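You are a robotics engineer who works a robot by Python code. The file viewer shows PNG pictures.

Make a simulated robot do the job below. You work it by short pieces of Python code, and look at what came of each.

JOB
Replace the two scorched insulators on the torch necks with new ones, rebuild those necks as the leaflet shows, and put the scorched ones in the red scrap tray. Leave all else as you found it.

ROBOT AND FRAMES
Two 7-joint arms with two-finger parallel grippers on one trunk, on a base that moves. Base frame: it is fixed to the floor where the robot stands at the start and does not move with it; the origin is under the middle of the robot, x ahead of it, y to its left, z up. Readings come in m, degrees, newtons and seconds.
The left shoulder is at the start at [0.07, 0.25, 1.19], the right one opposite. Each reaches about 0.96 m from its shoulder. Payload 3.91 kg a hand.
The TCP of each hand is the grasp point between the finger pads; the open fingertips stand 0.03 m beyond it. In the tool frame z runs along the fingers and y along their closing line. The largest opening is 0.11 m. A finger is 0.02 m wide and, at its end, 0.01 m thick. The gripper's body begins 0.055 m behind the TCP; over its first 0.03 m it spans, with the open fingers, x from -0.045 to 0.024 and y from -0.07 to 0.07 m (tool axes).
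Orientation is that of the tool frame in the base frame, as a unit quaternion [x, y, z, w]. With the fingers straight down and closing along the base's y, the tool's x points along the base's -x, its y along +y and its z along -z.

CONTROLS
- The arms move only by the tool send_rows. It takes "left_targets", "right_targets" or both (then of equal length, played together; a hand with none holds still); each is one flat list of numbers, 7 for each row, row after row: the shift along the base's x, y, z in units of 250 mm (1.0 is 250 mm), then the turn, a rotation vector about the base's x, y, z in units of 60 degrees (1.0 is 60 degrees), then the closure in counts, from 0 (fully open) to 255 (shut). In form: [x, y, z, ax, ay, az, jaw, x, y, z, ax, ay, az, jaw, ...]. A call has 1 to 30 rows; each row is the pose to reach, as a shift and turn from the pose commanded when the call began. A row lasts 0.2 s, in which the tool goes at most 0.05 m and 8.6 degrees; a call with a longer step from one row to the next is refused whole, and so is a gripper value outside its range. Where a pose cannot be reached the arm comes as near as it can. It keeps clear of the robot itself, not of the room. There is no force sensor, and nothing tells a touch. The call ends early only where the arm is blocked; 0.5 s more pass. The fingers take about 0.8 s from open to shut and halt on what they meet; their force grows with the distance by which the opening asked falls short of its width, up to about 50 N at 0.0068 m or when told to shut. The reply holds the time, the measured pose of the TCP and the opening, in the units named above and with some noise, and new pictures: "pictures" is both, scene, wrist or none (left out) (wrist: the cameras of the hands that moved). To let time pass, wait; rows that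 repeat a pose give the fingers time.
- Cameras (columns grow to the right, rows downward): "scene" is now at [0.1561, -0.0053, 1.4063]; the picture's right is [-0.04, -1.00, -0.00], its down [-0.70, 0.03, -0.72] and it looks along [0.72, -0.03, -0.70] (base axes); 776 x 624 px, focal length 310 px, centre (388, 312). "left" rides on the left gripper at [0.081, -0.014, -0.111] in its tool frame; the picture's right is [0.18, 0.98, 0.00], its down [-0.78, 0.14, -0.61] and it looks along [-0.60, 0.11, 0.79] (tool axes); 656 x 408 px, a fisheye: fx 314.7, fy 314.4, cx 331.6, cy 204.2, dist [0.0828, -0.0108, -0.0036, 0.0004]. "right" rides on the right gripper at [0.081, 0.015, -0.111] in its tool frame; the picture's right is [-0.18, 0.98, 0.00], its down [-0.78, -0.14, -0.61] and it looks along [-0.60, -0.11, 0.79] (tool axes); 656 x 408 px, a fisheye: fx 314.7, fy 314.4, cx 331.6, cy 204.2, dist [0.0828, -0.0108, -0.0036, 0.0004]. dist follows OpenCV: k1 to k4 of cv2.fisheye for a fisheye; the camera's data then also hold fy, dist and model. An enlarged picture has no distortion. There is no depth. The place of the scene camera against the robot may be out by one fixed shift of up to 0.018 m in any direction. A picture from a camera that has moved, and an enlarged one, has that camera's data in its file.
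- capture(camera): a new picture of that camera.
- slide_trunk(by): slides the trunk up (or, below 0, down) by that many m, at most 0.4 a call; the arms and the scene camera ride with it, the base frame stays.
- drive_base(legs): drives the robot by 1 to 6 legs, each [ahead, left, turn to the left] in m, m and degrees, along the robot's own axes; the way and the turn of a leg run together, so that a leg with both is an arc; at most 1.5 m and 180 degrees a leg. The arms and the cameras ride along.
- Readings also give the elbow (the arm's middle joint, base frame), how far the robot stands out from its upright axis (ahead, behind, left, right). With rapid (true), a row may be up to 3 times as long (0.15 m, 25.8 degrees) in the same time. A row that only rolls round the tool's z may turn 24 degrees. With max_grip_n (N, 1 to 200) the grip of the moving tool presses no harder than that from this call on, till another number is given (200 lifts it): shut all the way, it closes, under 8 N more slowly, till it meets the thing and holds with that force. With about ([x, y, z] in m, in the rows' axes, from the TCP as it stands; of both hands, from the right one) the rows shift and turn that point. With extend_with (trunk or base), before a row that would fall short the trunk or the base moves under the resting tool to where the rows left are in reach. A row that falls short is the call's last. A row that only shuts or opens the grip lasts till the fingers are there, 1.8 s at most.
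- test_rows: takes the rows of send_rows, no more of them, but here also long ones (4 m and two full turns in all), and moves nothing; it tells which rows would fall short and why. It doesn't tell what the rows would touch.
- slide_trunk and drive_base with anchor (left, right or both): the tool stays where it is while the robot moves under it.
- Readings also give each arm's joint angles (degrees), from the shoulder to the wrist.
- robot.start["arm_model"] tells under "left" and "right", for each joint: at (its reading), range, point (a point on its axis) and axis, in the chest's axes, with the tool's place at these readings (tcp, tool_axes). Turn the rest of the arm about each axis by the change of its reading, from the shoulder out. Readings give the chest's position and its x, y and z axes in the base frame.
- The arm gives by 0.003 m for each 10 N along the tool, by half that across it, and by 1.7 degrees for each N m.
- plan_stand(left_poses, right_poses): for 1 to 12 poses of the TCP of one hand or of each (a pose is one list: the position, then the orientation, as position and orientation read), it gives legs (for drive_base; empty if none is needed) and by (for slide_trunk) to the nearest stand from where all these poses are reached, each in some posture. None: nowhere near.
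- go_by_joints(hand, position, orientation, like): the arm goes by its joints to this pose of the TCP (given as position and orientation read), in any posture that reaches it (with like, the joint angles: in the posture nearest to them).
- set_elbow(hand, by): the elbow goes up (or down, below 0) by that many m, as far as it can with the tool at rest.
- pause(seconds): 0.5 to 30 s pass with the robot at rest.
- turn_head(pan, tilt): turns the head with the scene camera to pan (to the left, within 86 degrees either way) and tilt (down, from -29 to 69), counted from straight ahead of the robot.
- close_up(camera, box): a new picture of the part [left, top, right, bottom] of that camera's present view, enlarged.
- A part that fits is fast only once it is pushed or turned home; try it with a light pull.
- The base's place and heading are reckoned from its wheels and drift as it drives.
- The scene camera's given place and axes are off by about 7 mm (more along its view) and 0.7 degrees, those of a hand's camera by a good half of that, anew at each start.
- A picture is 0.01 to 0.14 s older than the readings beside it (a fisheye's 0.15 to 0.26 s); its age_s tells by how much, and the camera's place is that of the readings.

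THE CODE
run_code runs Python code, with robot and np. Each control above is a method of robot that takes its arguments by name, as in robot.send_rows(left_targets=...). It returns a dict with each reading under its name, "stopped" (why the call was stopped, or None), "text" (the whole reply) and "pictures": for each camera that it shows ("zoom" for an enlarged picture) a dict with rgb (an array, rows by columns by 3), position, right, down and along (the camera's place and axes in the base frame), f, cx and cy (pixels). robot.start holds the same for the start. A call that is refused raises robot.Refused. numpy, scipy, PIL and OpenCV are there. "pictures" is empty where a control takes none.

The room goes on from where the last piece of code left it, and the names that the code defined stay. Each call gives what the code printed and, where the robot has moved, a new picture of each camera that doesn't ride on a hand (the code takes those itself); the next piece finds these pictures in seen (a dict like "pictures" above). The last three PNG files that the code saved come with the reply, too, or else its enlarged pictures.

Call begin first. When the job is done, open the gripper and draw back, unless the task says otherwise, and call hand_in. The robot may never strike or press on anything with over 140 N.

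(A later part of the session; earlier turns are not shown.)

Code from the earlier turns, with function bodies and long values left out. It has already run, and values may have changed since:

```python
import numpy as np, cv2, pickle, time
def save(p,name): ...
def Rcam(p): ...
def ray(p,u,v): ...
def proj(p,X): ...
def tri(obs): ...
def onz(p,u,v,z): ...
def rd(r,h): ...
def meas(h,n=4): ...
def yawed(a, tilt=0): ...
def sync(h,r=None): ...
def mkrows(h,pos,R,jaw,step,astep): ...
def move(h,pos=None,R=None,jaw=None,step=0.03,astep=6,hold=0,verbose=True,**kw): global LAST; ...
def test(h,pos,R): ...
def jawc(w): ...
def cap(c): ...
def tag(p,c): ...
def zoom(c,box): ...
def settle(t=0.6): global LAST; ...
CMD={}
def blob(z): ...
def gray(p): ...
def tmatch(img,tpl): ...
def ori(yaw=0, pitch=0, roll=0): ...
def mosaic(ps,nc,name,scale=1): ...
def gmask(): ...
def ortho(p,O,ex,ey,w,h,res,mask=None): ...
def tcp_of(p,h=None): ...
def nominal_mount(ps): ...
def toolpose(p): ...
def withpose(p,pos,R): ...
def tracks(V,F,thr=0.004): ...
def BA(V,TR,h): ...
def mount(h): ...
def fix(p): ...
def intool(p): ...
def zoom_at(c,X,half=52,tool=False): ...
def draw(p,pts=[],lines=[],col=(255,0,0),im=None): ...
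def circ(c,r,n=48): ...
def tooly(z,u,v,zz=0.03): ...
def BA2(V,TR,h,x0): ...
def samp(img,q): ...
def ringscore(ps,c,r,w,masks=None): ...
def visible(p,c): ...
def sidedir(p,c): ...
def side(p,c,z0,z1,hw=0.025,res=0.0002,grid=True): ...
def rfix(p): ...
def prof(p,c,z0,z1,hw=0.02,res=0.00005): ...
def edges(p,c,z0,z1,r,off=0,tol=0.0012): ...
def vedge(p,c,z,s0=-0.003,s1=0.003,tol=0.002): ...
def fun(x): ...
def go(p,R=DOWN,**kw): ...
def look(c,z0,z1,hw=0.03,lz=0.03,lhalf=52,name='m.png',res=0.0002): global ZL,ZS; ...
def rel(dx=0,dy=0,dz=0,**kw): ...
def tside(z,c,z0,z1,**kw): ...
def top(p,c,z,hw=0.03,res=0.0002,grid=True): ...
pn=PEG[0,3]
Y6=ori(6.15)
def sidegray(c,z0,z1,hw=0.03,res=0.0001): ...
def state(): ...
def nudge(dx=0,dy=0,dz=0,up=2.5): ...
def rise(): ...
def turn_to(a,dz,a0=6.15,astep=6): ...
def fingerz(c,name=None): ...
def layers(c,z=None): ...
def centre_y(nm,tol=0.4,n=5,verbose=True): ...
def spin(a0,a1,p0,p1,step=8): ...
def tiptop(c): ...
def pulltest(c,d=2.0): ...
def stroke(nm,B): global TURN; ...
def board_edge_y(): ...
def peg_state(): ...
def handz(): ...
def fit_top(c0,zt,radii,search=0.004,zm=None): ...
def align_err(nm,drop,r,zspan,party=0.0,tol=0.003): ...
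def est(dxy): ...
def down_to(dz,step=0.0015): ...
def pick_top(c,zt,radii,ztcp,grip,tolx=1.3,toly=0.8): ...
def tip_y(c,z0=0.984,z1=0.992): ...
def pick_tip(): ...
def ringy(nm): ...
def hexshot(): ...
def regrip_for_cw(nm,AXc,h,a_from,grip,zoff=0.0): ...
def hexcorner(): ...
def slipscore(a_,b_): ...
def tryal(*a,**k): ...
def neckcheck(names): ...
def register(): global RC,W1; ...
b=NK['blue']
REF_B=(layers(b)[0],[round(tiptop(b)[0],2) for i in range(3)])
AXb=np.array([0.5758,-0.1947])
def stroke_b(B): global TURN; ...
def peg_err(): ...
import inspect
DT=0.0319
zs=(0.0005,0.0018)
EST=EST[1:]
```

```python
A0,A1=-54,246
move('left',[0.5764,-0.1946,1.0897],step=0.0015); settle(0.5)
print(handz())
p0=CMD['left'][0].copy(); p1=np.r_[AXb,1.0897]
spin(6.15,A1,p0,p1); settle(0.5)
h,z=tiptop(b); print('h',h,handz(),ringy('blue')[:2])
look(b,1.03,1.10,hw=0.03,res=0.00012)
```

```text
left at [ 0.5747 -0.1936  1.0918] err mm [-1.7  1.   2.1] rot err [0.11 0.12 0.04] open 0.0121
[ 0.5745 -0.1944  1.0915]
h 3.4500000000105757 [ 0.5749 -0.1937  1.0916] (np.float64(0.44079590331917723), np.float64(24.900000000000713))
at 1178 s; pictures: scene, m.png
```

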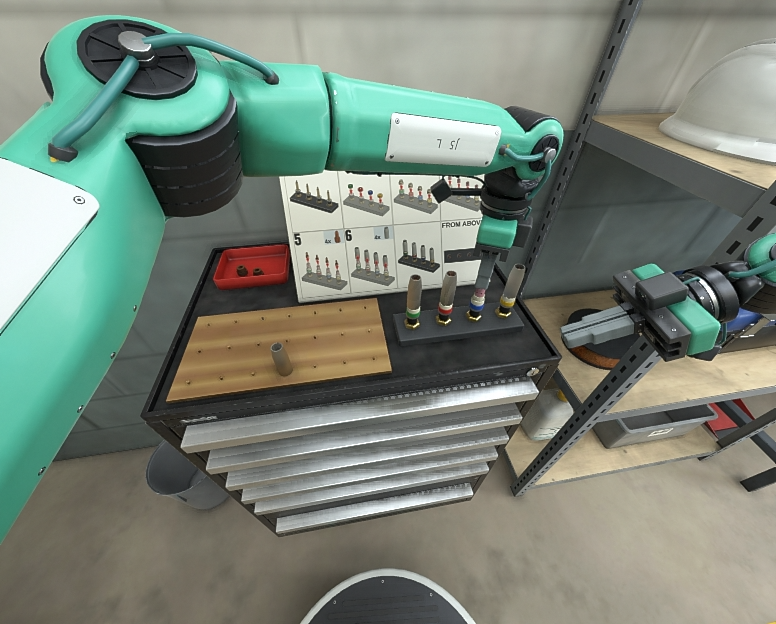

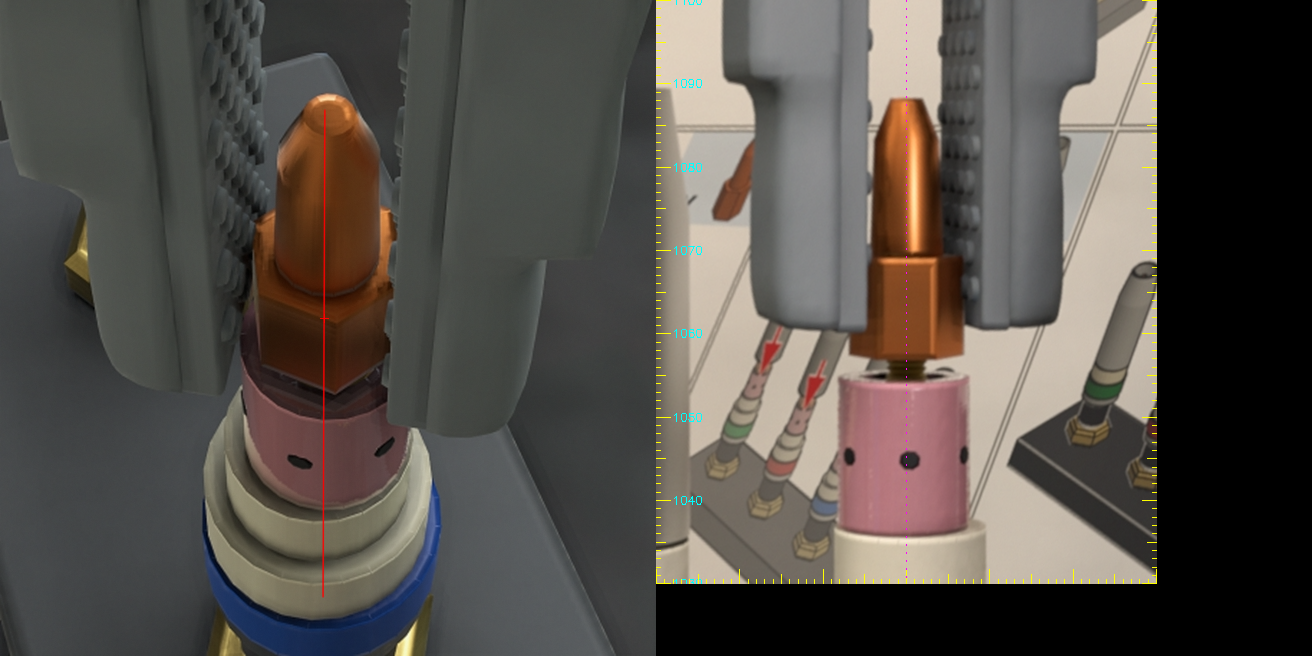

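```python
move('left',jaw=255,hold=2,verbose=False,max_grip_n=35)
B=np.r_[AXb,1.0879]
move('left',B,step=0.001); settle(0.5)
print('h pressed',tiptop(b)[0],handz())
spin(A1,66,B,B-[0,0,0.0004]); settle(0.5)
print('h after 180',tiptop(b)[0],handz())
spin(66,A0,B-[0,0,0.0004],B-[0,0,0.0007]); settle(0.5)
print(handz())
look(b,1.03,1.10,hw=0.03,res=0.00012)
```

```text
left at [ 0.5743 -0.1939  1.0911] err mm [-1.5  0.8  3.2] rot err [ 0.12 -0.19  0.17] open 0.0123
h pressed 3.450000000010789 [ 0.574  -0.1938  1.091 ]
h after 180 3.000000000009848 [ 0.5728 -0.1943  1.0907]
[ 0.5736 -0.1943  1.0903]
at 1190 s; pictures: scene, m.png
```

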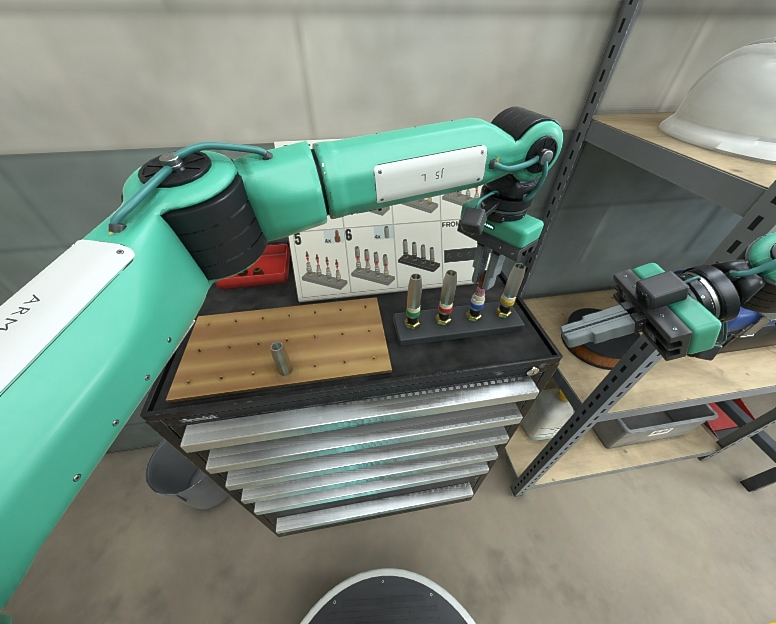

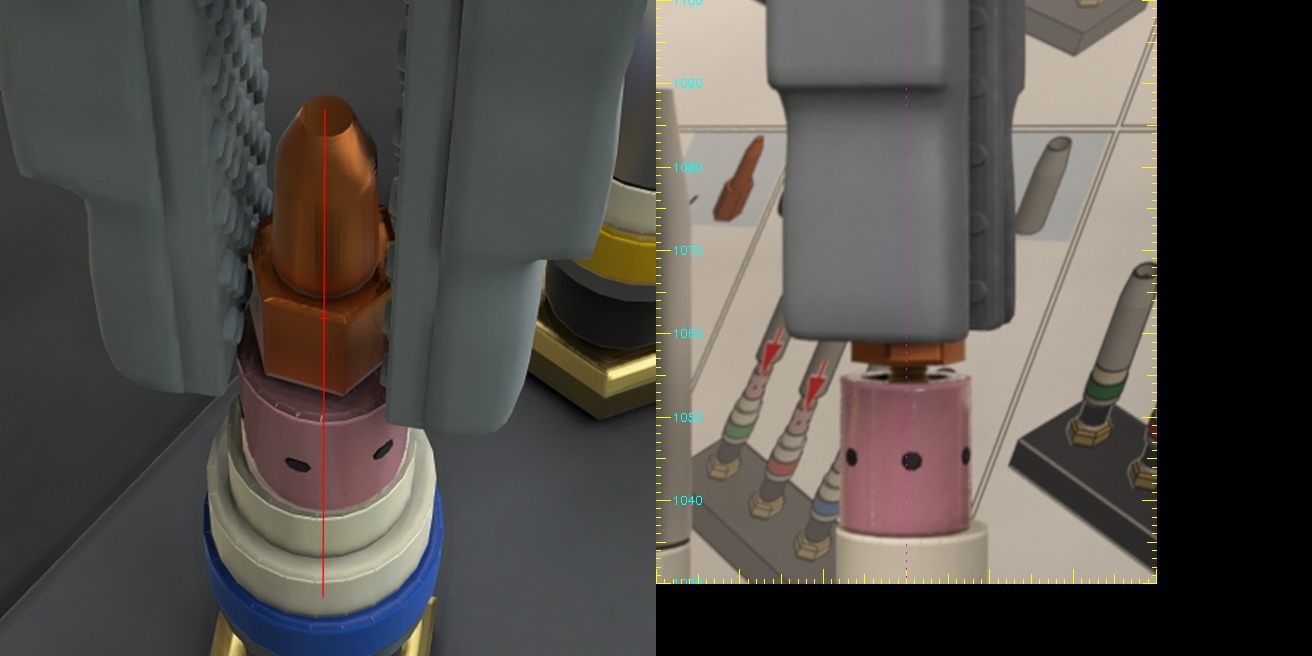

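```python
def regrip_b(h,a_from,grip):
    B=np.r_[AXb,1.0864+h*1e-3]
    move('left',jaw=jawc(0.023),hold=3,verbose=False)
    spin(a_from,A1,CMD['left'][0].copy(),B); settle(0.5)
    centre_y('blue',tol=0.5,verbose=False); move('left',jaw=255,hold=4,verbose=False,max_grip_n=grip); settle(0.5)
    return B
B=regrip_b(2.8,A0,35)
print(handz(),LAST.get('left_opening'))
print(pulltest(b,1.5))
look(b,1.03,1.10,hw=0.03,res=0.00012)
```

```text
[ 0.5745 -0.1939  1.0907] 0.0127
tip up by 2.75 with pull 2.8
(np.False_, np.float64(2.800000000009206))
at 1206 s; pictures: scene, m.png
```

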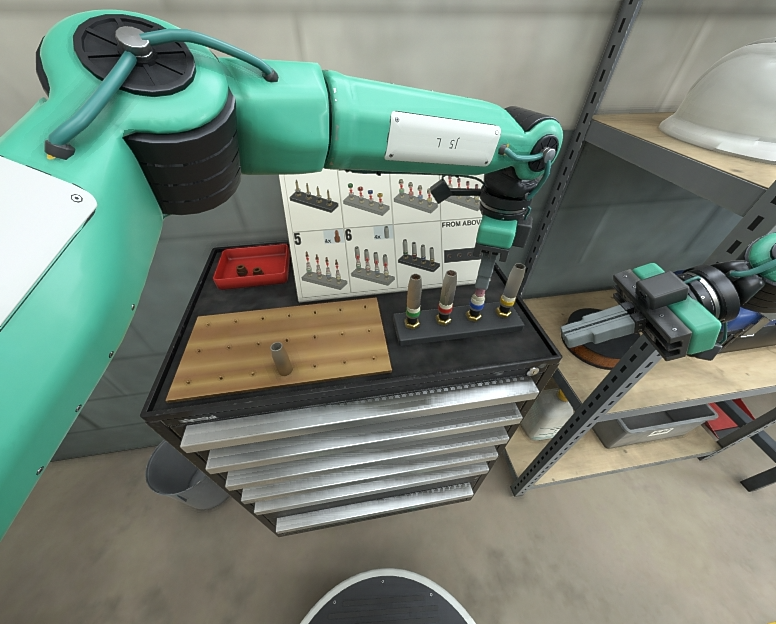

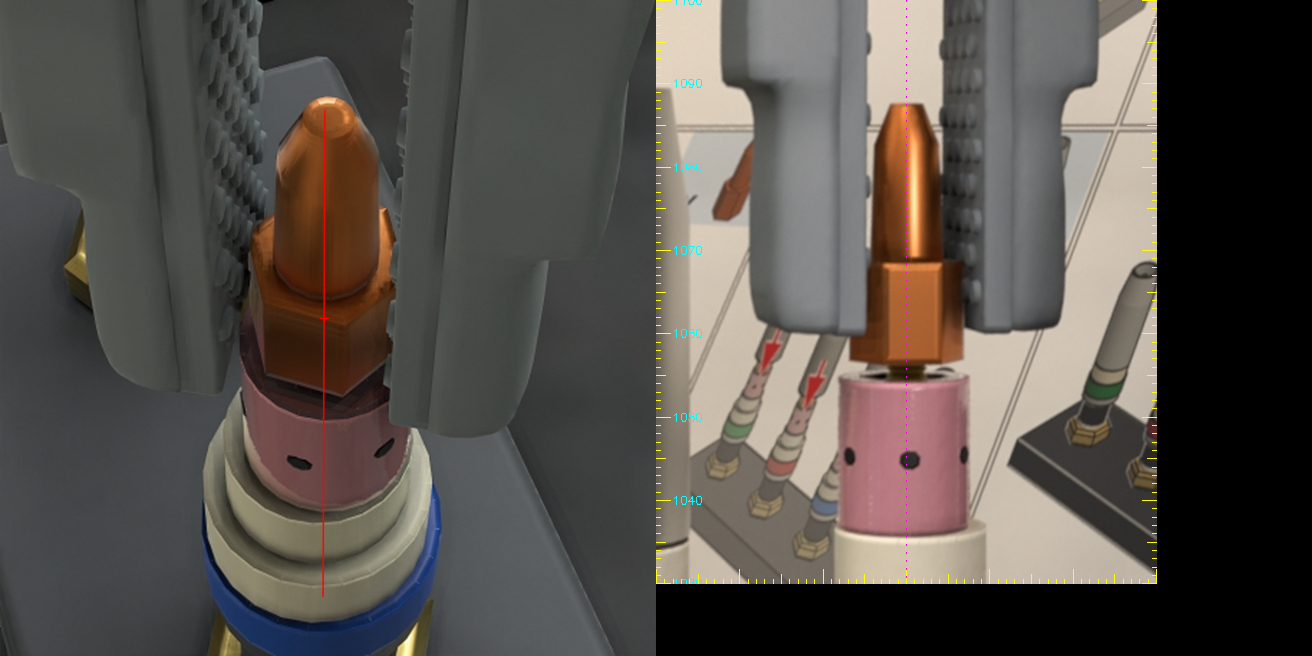

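```python
h=2.75; tot=300
for k in range(3):
    move('left',B-[0,0,0.0006],verbose=False,step=0.001)
    spin(A1,A0,B-[0,0,0.0006],B-[0,0,0.0013]); tot+=300
    B=regrip_b(h-0.67,A0,45)
    hn,_=tiptop(b); print('turned',tot,'h',round(hn,2),'drop',round(h-hn,2),handz(),LAST.get('left_opening'))
    if h-hn<0.35: h=hn; break
    h=hn
look(b,1.03,1.10,hw=0.03,res=0.00012)
```

```text
turned 600 h 2.2 drop 0.55 [ 0.5737 -0.1945  1.0896] 0.0127
turned 900 h 1.35 drop 0.85 [ 0.5743 -0.1949  1.0891] 0.012
turned 1200 h 0.75 drop 0.6 [ 0.574  -0.194   1.0886] 0.0127
at 1276 s; pictures: scene, m.png
```

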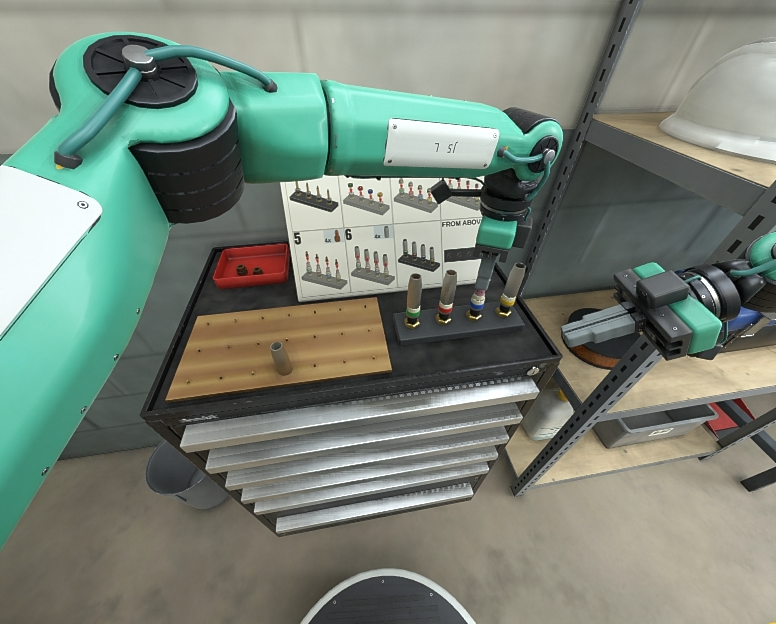

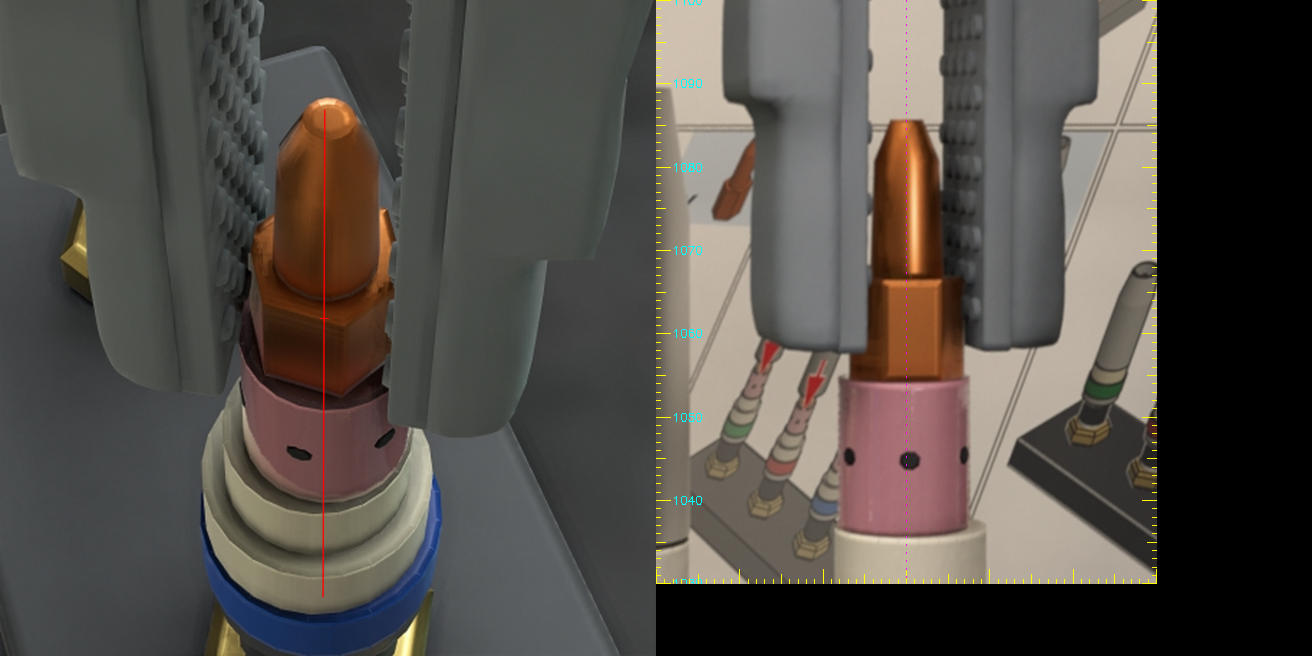

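```python
move('left',jaw=255,hold=3,verbose=False,max_grip_n=200)
shots=[hexshot()]; ang=[A1]; a=A1
Bc=B-[0,0,0.0005]
move('left',Bc,verbose=False,step=0.001)
for da in [60,60,30,30,30,30,30,30]:
    a-=da
    zc=Bc-[0,0,0.0008*(A1-a)/360]
    r=move('left',zc,ori(a),astep=6,verbose=False); settle(0.5)
    shots.append(hexshot()); ang.append(a)
    print(a,'tot',tot+A1-a,'open',LAST.get('left_opening'),r['stopped'], 'h',round(tiptop(b)[0],2) if a in (66,36) else '')
    if r['stopped']: break
mosaic(shots,5,'m.png')
```

```text
186 tot 1260 open 0.0127 None h 
126 tot 1320 open 0.0126 None h 
96 tot 1350 open 0.0126 None h 
66 tot 1380 open 0.0126 None h 0.35
36 tot 1410 open 0.0126 None h 0.45
6 tot 1440 open 0.0123 None h 
-24 tot 1470 open 0.0123 None h 
-54 tot 1500 open 0.0124 None h
at 1293 s; pictures: scene, m.png
```

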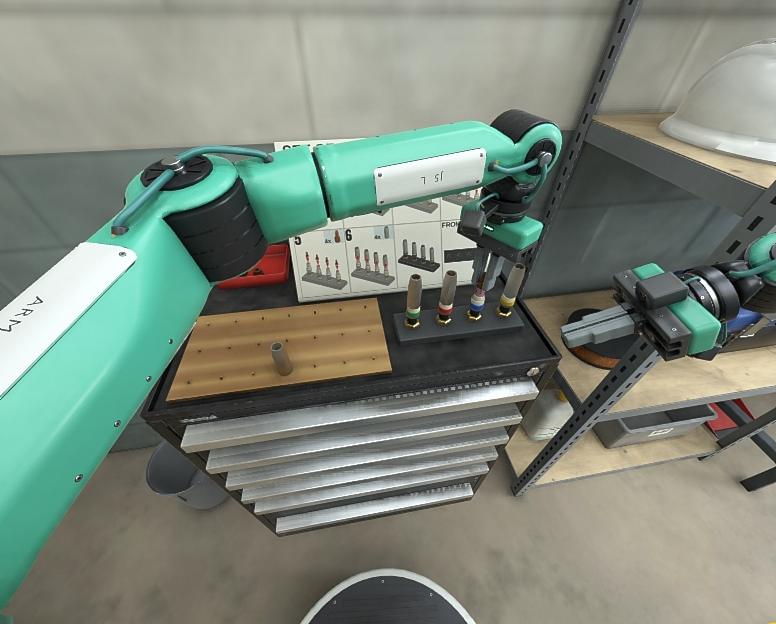

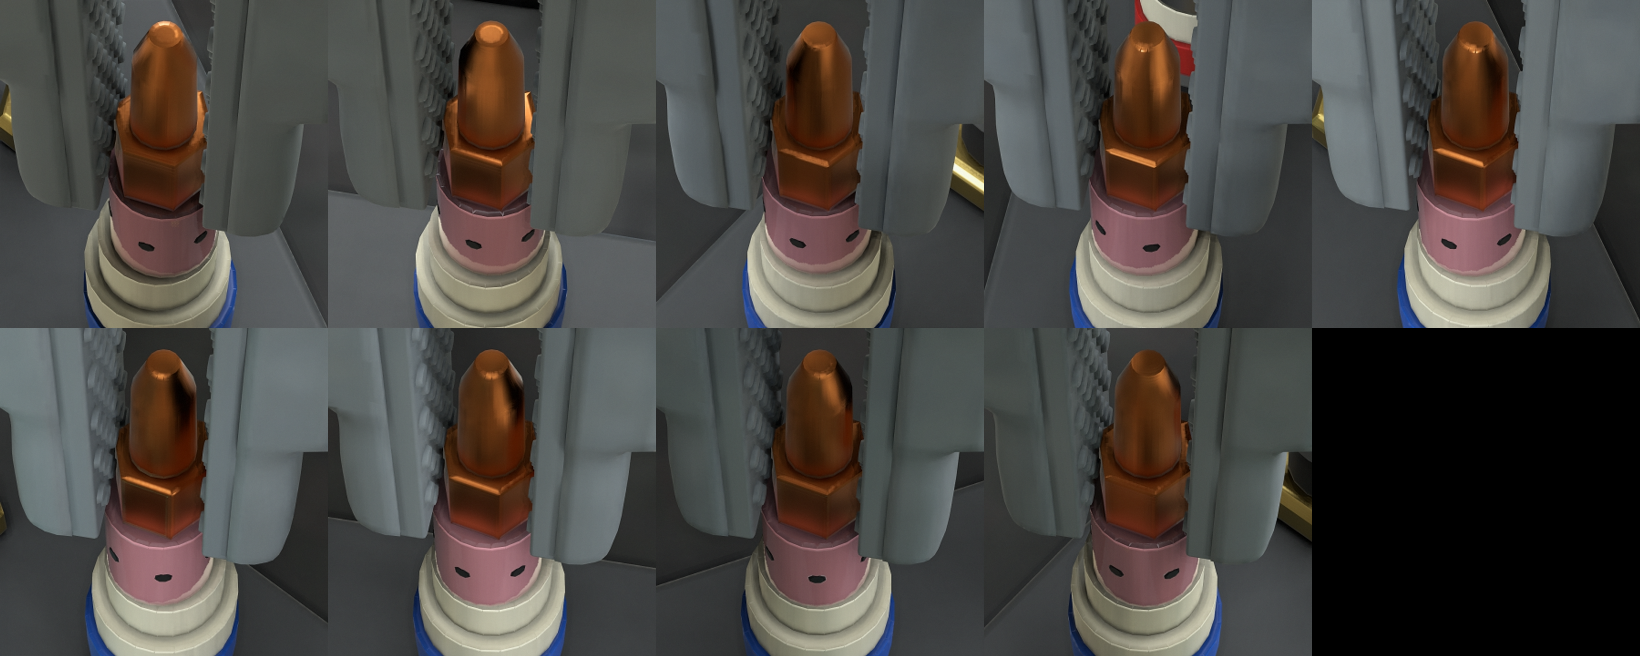

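```python
tot=1500
B=regrip_b(0.2,A0,200)
print('h',tiptop(b)[0],layers(b)[0],REF_B,handz(),LAST.get('left_opening'))
shots=[hexshot()]; a=A1
for da in [15]*6:
    a-=da
    r=move('left',CMD['left'][0],ori(a),astep=5,verbose=False); settle(0.5)
    shots.append(hexshot())
    print(a,'tot',tot+A1-a,'open',LAST.get('left_opening'),r['stopped'])
    if r['stopped']: break
mosaic(shots,4,'m.png')
```

```text
h 0.20000000000371188 {'collar_bot': 1001.85, 'ring_bot': 1006.5, 'ring_top': 1016.5, 'flange_top': 1025.75, 'ins_top': 1035.15, 'dif_top': 1053.6, 'tip_top': 1085.15} ({'collar_bot': 1001.9, 'ring_bot': 1006.65, 'ring_top': 1016.25, 'flange_top': 1026.0, 'ins_top': 1035.65, 'dif_top': 1053.8, 'tip_top': 1085.2}, [np.float64(0.25), np.float64(0.25), np.float64(0.25)]) [ 0.5744 -0.1943  1.0885] 0.0127
231 tot 1515 open 0.0121 None
216 tot 1530 open 0.012 None
201 tot 1545 open 0.012 None
186 tot 1560 open 0.0121 None
171 tot 1575 open 0.0121 None
156 tot 1590 open 0.0121 None
at 1315 s; pictures: scene, m.png
```

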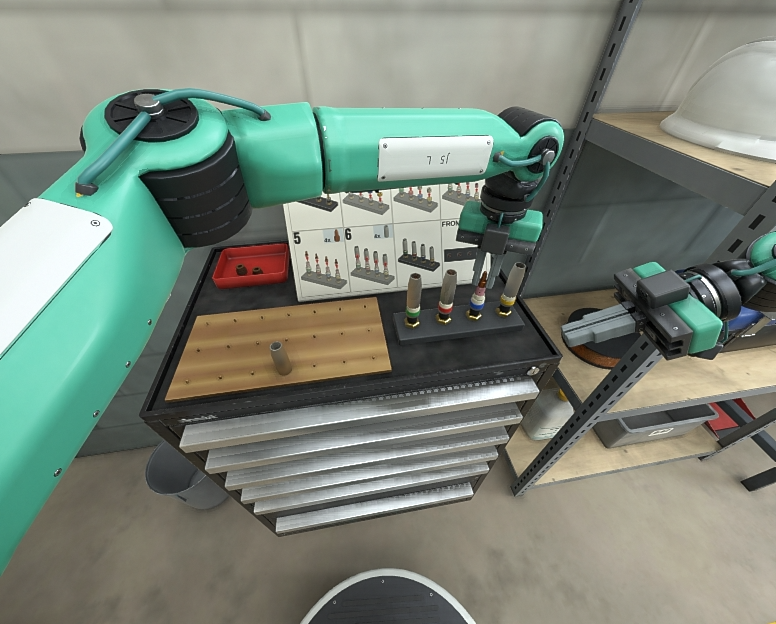

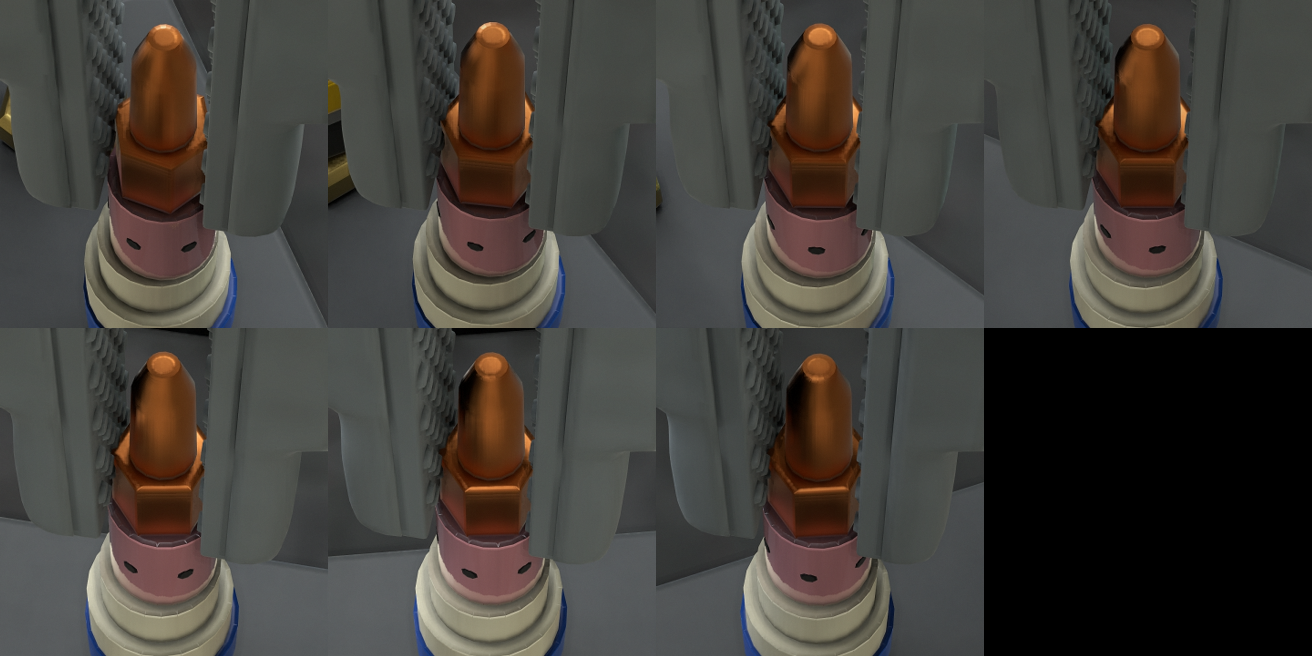

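```python
shots=[shots[-1]]
for da in [15]*4:
    a-=da
    r=move('left',CMD['left'][0],ori(a),astep=5,verbose=False); settle(0.5)
    shots.append(hexshot())
    print(a,'tot',tot+A1-a,'open',LAST.get('left_opening'),r['stopped'])
    if r['stopped']: break
mosaic(shots,5,'m.png')
```

```text
141 tot 1605 open 0.0126 None
126 tot 1620 open 0.0123 None
111 tot 1635 open 0.0119 None
96 tot 1650 open 0.0122 None
at 1320 s; pictures: scene, m.png
```

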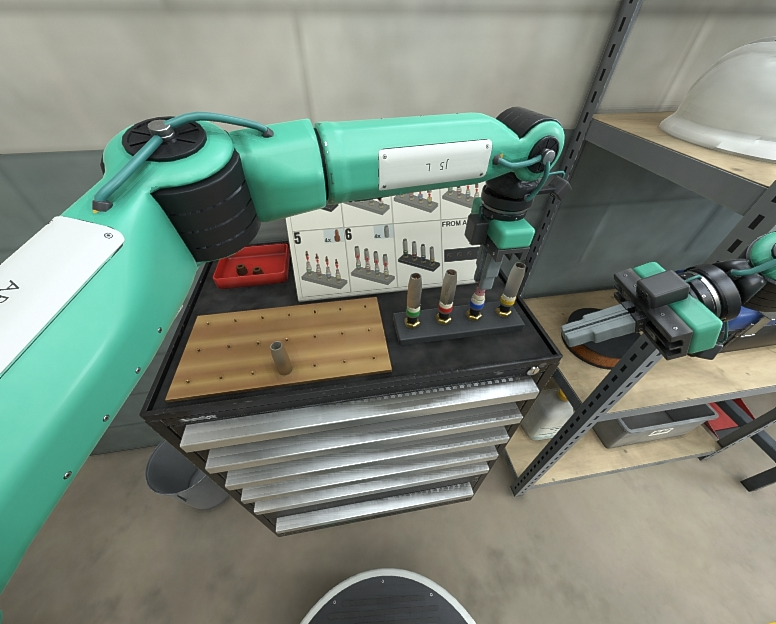

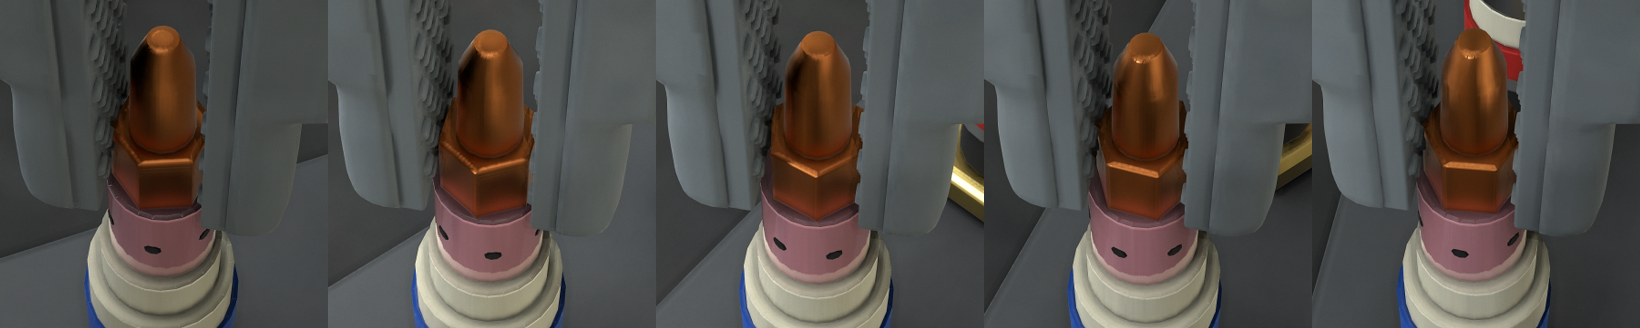

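```python
move('left',jaw=jawc(0.024),hold=3,verbose=False)
move('left',CMD['left'][0]+[0,0,0.07],step=0.012)
spin(a,6.15,CMD['left'][0].copy(),CMD['left'][0].copy()+[0,0,0.01])
move('left',jaw=jawc(0.036),hold=2,verbose=False); settle(0.5)
print([round(tiptop(b)[0],2) for _ in range(3)]); L,z=layers(b); print(L,REF_B[0])
save(side(rfix(zoom_at('right',[b[0],b[1],1.045],half=70)),b,0.995,1.095,hw=0.03,res=0.00014),'m.png')
print(CMD['left'][0],pn)
```

```text
left at [ 0.5727 -0.1922  1.1571] err mm [-3.1  2.5  0.5] rot err [0.32 0.02 0.16] open 0.0244
[np.float64(0.25), np.float64(0.25), np.float64(0.25)]
{'collar_bot': 1001.9, 'ring_bot': 1006.55, 'ring_top': 1016.45, 'flange_top': 1025.85, 'ins_top': 1035.25, 'dif_top': 1053.7, 'tip_top': 1085.15} {'collar_bot': 1001.9, 'ring_bot': 1006.65, 'ring_top': 1016.25, 'flange_top': 1026.0, 'ins_top': 1035.65, 'dif_top': 1053.8, 'tip_top': 1085.2}
[ 0.5758 -0.1947  1.1666] [0.4768 0.146 ]
at 1328 s; pictures: scene, m.png
```

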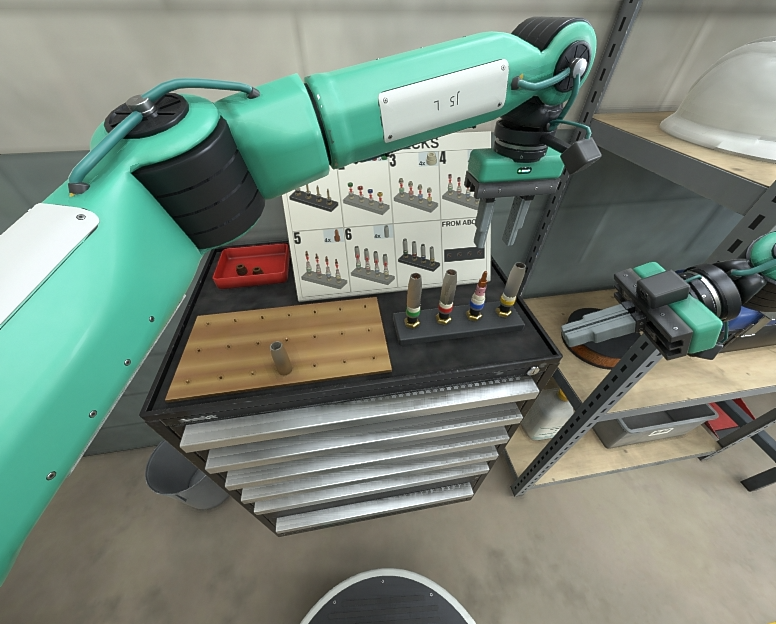

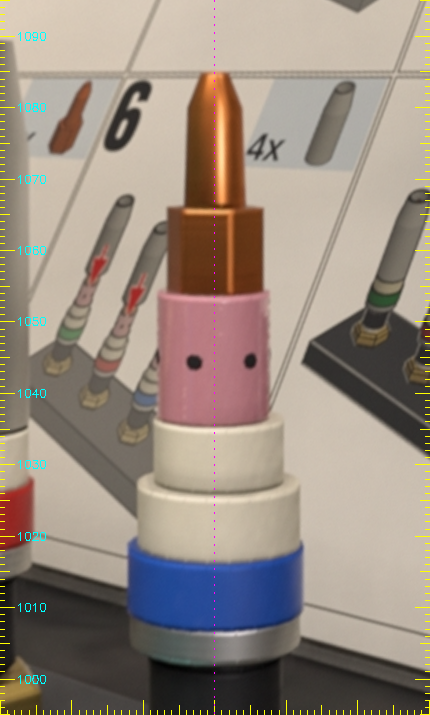

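```python
go([pn[0],pn[1],1.165],Y6,step=0.03)
go([pn[0],pn[1],1.075],Y6,step=0.02); settle(0.5)
c,d,q,dbg=fit_top(pn,1.0304,[0.0076,0.009]); print(c,d,q,LAST.get('left_opening')); save(dbg,'m.png')
```

```text
left at [0.4734 0.1493 1.1688] err mm [-4.9  3.8  6.1] rot err [-0.22 -0.13 -0.19] open 0.0365
left at [0.4773 0.1483 1.0749] err mm [-1.   2.8  2.2] rot err [ 0.01 -0.11 -0.19] open 0.0365
[0.4785 0.1466 1.0304] [  1.2315  -0.9904 -45.1136] 3.615058333258298 0.0365
at 1332 s; pictures: scene, m.png
```

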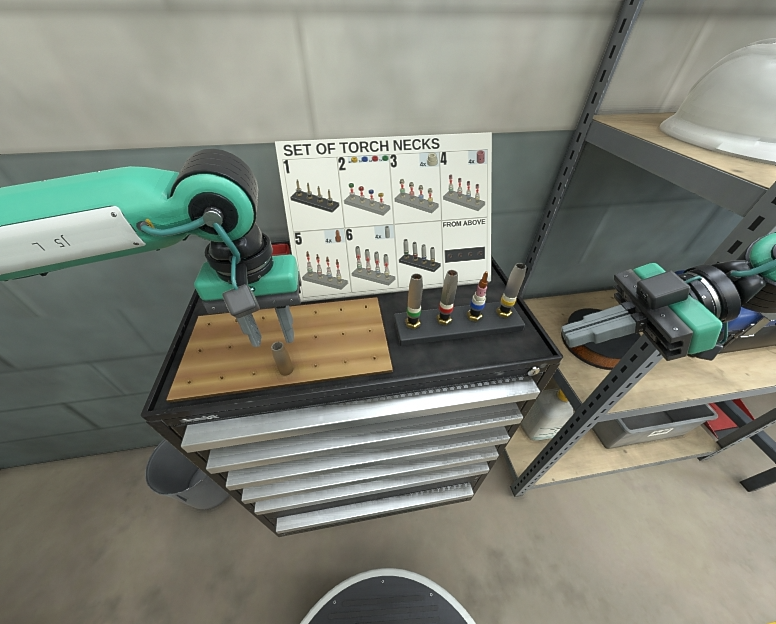

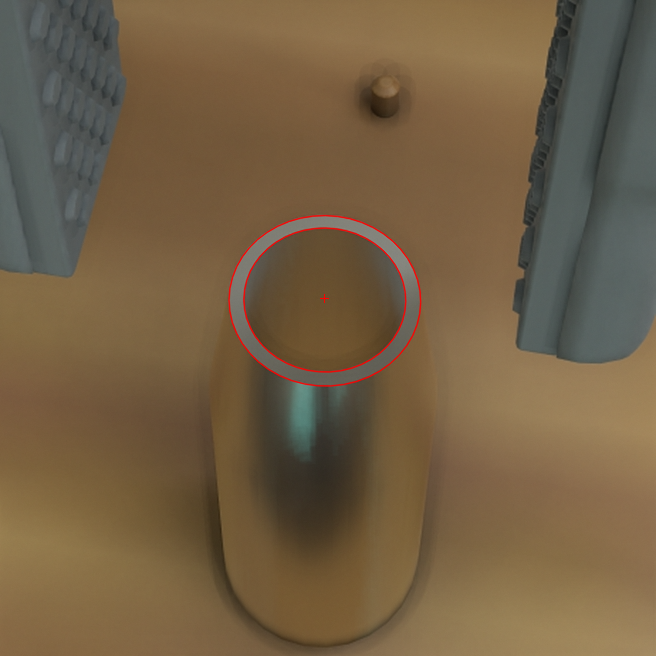

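```python
c=pick_top(c,1.0304,[0.0076,0.009],1.0225,40,toly=0.6)
t=handz(); DN=t[2]-0.9682; print('grip at',t,'DN',DN,LAST.get('left_opening'))
i1=zoom_at('left',[0,0,0.02],half=60,tool=True)['rgb'][::-1,::-1]
move('left',CMD['left'][0]+[0,0,0.02],step=0.005)
move('left',[CMD['left'][0][0],CMD['left'][0][1],1.18],step=0.025); settle(0.5)
i2=zoom_at('left',[0,0,0.02],half=60,tool=True)['rgb'][::-1,::-1]
mosaic([i1,i2],2,'m.png')
```

```text
left at [0.4787 0.1479 1.0432] err mm [-1.3  1.8  1. ] rot err [ 0.01 -0.11 -0.19] open 0.0365
[0.4773 0.1449 1.0304] [ -1.1192  -2.6782 -13.0509] 3.518174083672492
left at [0.4768 0.1452 1.022 ] err mm [-2.4  1.   1.3] rot err [ 0.    0.   -0.19] open 0.0365
[0.4776 0.1459 1.0304] [ 0.3244 -0.0068  7.7489] 2.8983675635729584
left at [0.477  0.145  1.0225] err mm [-2.2  0.8  1.8] rot err [ 0.11  0.01 -0.19] open 0.0226
grip at [0.4774 0.1457 1.0228] DN 0.05463402374615156 0.0226
left at [0.4775 0.1454 1.0423] err mm [-1.7  1.2  1.6] rot err [ 0.11  0.01 -0.19] open 0.0226
left at [0.4774 0.1435 1.1845] err mm [-1.8 -0.7  4.5] rot err [ 0.11  0.01 -0.19] open 0.0226
at 1341 s; pictures: scene, m.png
```

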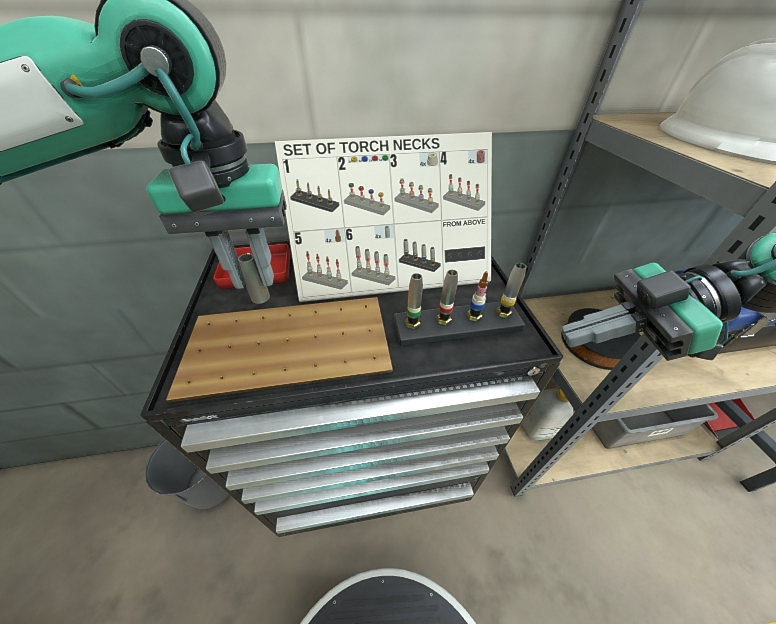

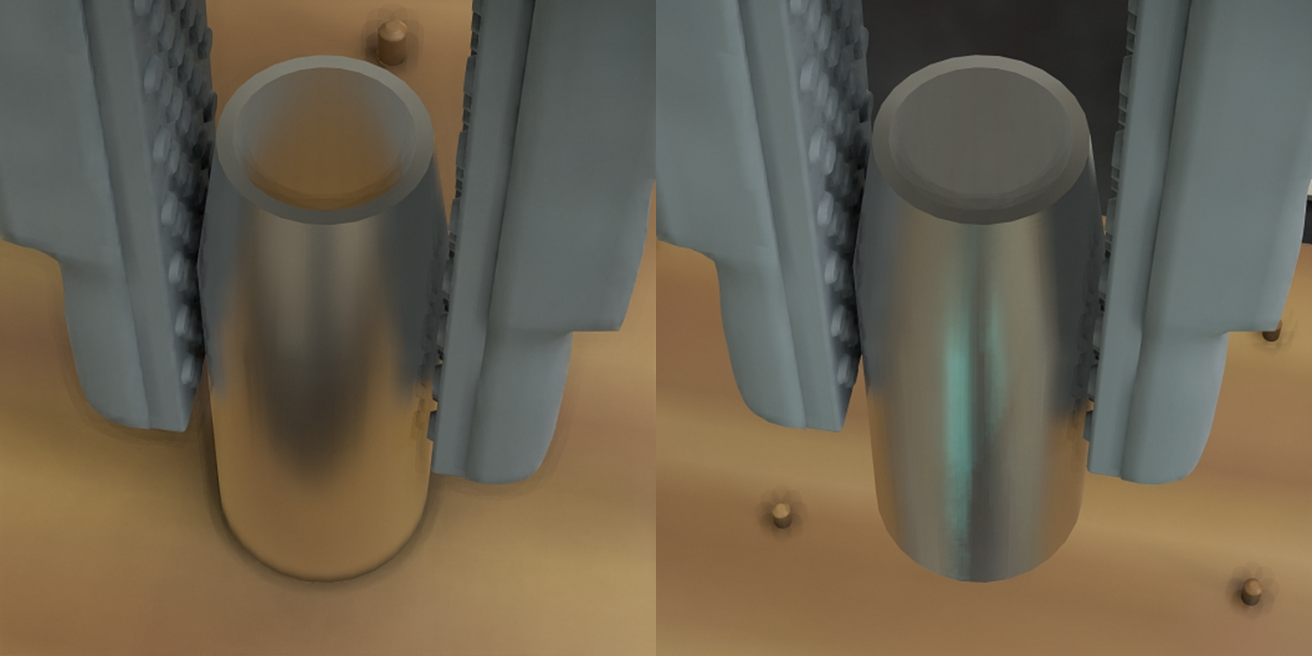

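```python
move('left',[0.5762,-0.1947,1.18],Y6,step=0.025); settle(0.5)
move('left',[0.5762,-0.1947,1.0925+DN-0.0016],Y6,step=0.008); settle(0.5)
print(handz())
EST=[]
tryal('blue',DN,0.0115,(0.002,0.012),0)
look(b,1.03,1.13,hw=0.03,lhalf=64,res=0.00016)
```

```text
left at [ 0.574  -0.193   1.1822] err mm [-2.2  1.7  2.2] rot err [ 0.01 -0.23 -0.08] open 0.0226
left at [ 0.5742 -0.1934  1.1473] err mm [-2.   1.3  1.8] rot err [ 0.01 -0.23 -0.08] open 0.0226
[ 0.5743 -0.1933  1.1478]
  s -0.28 (w 23.2, ref w 18.1) ytool -0.08 -> dxy [-0.45 -0.13] bottom 1093.2
at 1347 s; pictures: scene, m.png
```

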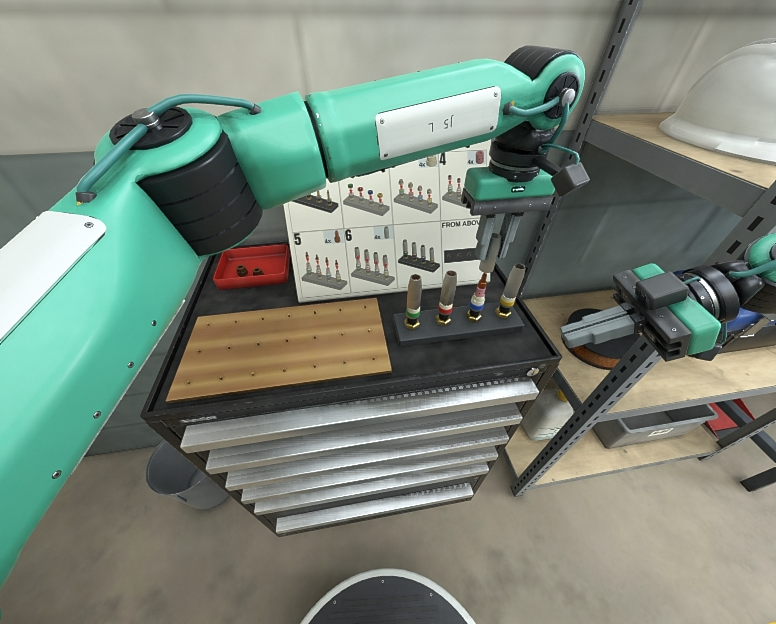

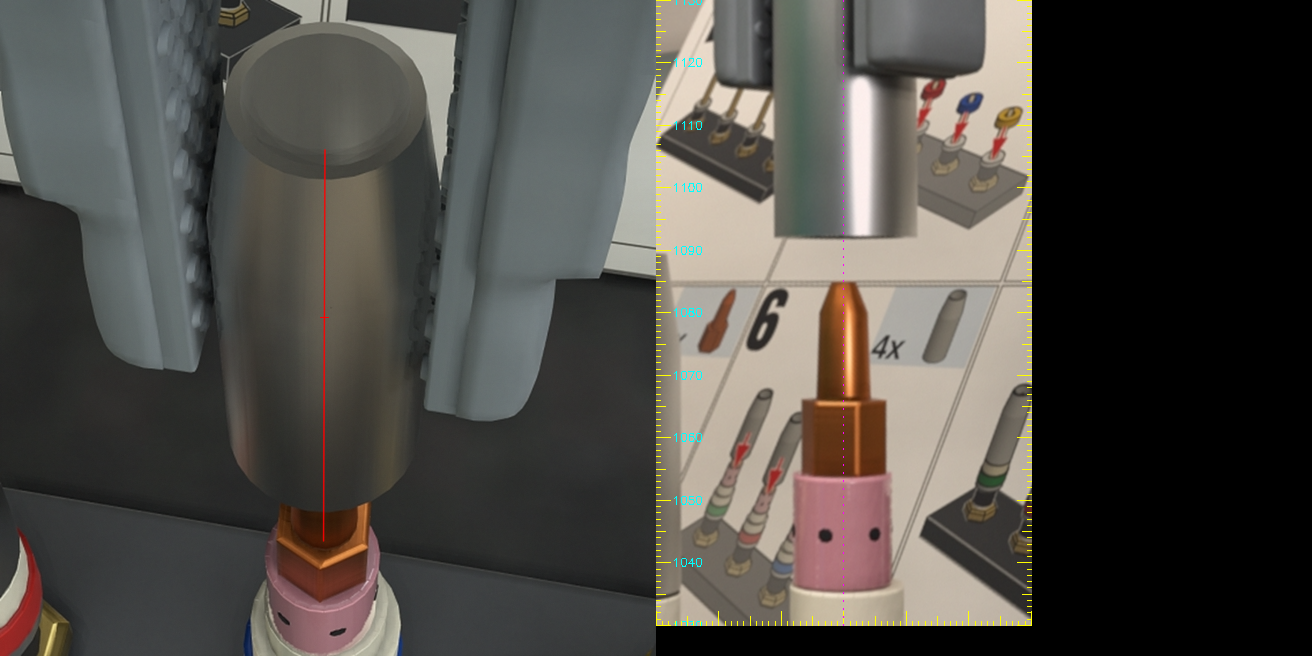

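```python
DN=0.0553
for dz in [12,10,8,6,4,3]:
    down_to(dz,step=0.004); settle(0.5)
    tryal('blue',DN,0.0115,(0.002,0.012),0)
print(EST,np.mean(EST[-6:],0))
look(b,1.01,1.11,hw=0.03,lhalf=64,res=0.00016)
```

```text
left at [ 0.5759 -0.1933  1.1353] err mm [0.1 1.5 1.8] rot err [ 0.01 -0.23 -0.08] open 0.0226
  s -0.43 (w 22.8, ref w 18.1) ytool -0.35 -> dxy [-0.88 -0.44] bottom 1080.4
left at [ 0.5742 -0.1942  1.1255] err mm [-1.1  0.8  2. ] rot err [ 0.01 -0.23 -0.08] open 0.0226
  s 0.32 (w 22.9, ref w 18.1) ytool -0.66 -> dxy [-0.11 -0.67] bottom 1069.6
left at [ 0.5726 -0.1945  1.1182] err mm [-2.7  0.8  2.7] rot err [ 0.01 -0.23 -0.08] open 0.0226
  s 0.42 (w 23.0, ref w 18.0) ytool 0.32 -> dxy [0.86 0.41] bottom 1062.8
left at [ 0.5727 -0.1941  1.1126] err mm [-2.8  1.1  3.1] rot err [ 0.01 -0.23 -0.08] open 0.0226
  s 0.37 (w 22.9, ref w 18.1) ytool 0.16 -> dxy [0.66 0.23] bottom 1057.5
left at [ 0.5731 -0.1952  1.1096] err mm [-2.5 -0.1  4.1] rot err [ 0.01 -0.23 -0.08] open 0.0226
  s -0.48 (w 23.0, ref w 18.1) ytool 0.88 -> dxy [0.09 0.89] bottom 1053.1
left at [ 0.5751 -0.1936  1.1044] err mm [-0.5  1.4  1.9] rot err [-0.1  -0.23 -0.08] open 0.0226
  s -0.18 (w 23.1, ref w 18.1) ytool -0.01 -> dxy [-0.25 -0.03] bottom 1049.8
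[array([ 0.5758, -0.1948]), array([ 0.5749, -0.1953]), array([ 0.5752, -0.1957]), array([ 0.5761, -0.1949]), array([ 0.5761, -0.1949]), array([ 0.5757, -0.1942]), array([ 0.5754, -0.195 ])] [ 0.5756 -0.195 ]
at 1355 s; pictures: scene, m.png
```

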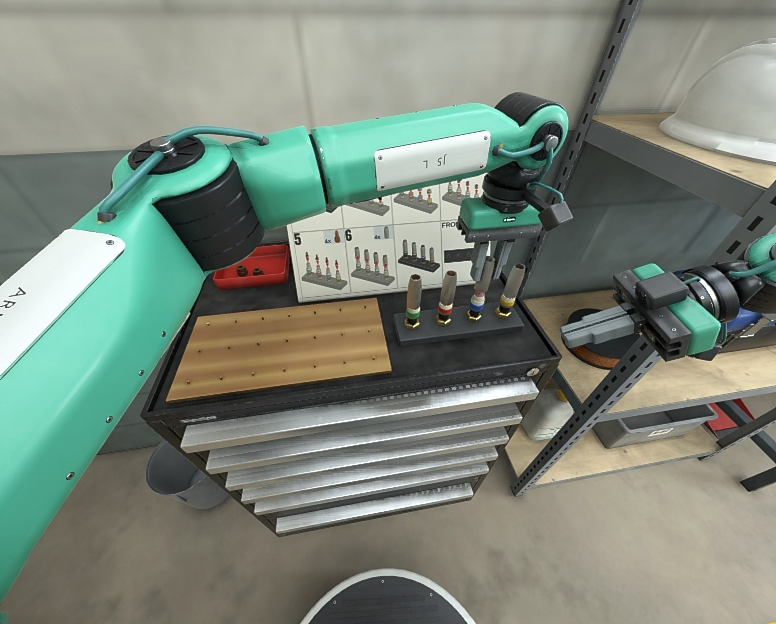

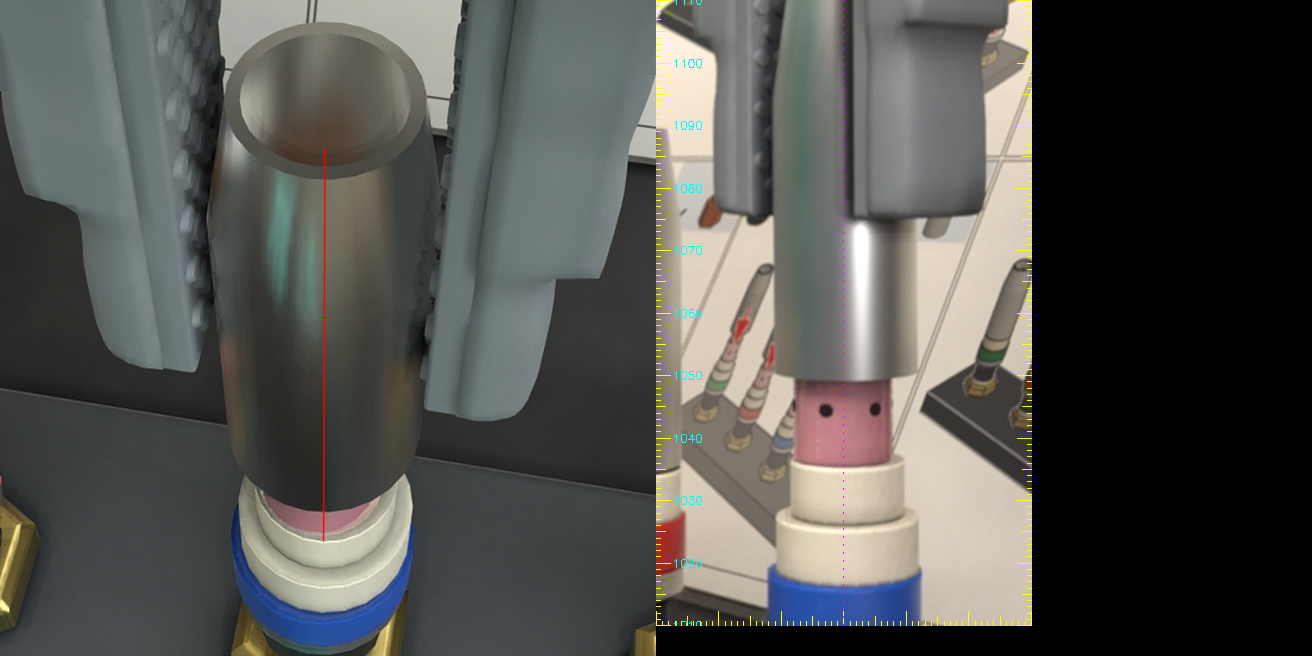

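```python
xy=np.mean(EST[-6:],0)+[0.0001,-0.0001]
for dz in [5,5,4,4]:
    move('left',[xy[0],xy[1],CMD['left'][0][2]-dz*1e-3],step=0.002,verbose=False); settle(0.5)
    t=handz(); lag=(t[2]-CMD['left'][0][2])*1000-1.9
    print(np.round(t,4),'bottom',round((t[2]-DN)*1000,1),'lag',round(lag,1))
    if lag>7: break
look(b,1.01,1.11,hw=0.03,lhalf=64,res=0.00016)
```

```text
[ 0.5736 -0.1938  1.101 ] bottom 1045.7 lag 1.5
[ 0.5736 -0.1944  1.0977] bottom 1042.4 lag 3.2
[ 0.5725 -0.1942  1.0966] bottom 1041.3 lag 6.2
[ 0.5731 -0.1938  1.0924] bottom 1037.1 lag 5.9
at 1360 s; pictures: scene, m.png
```

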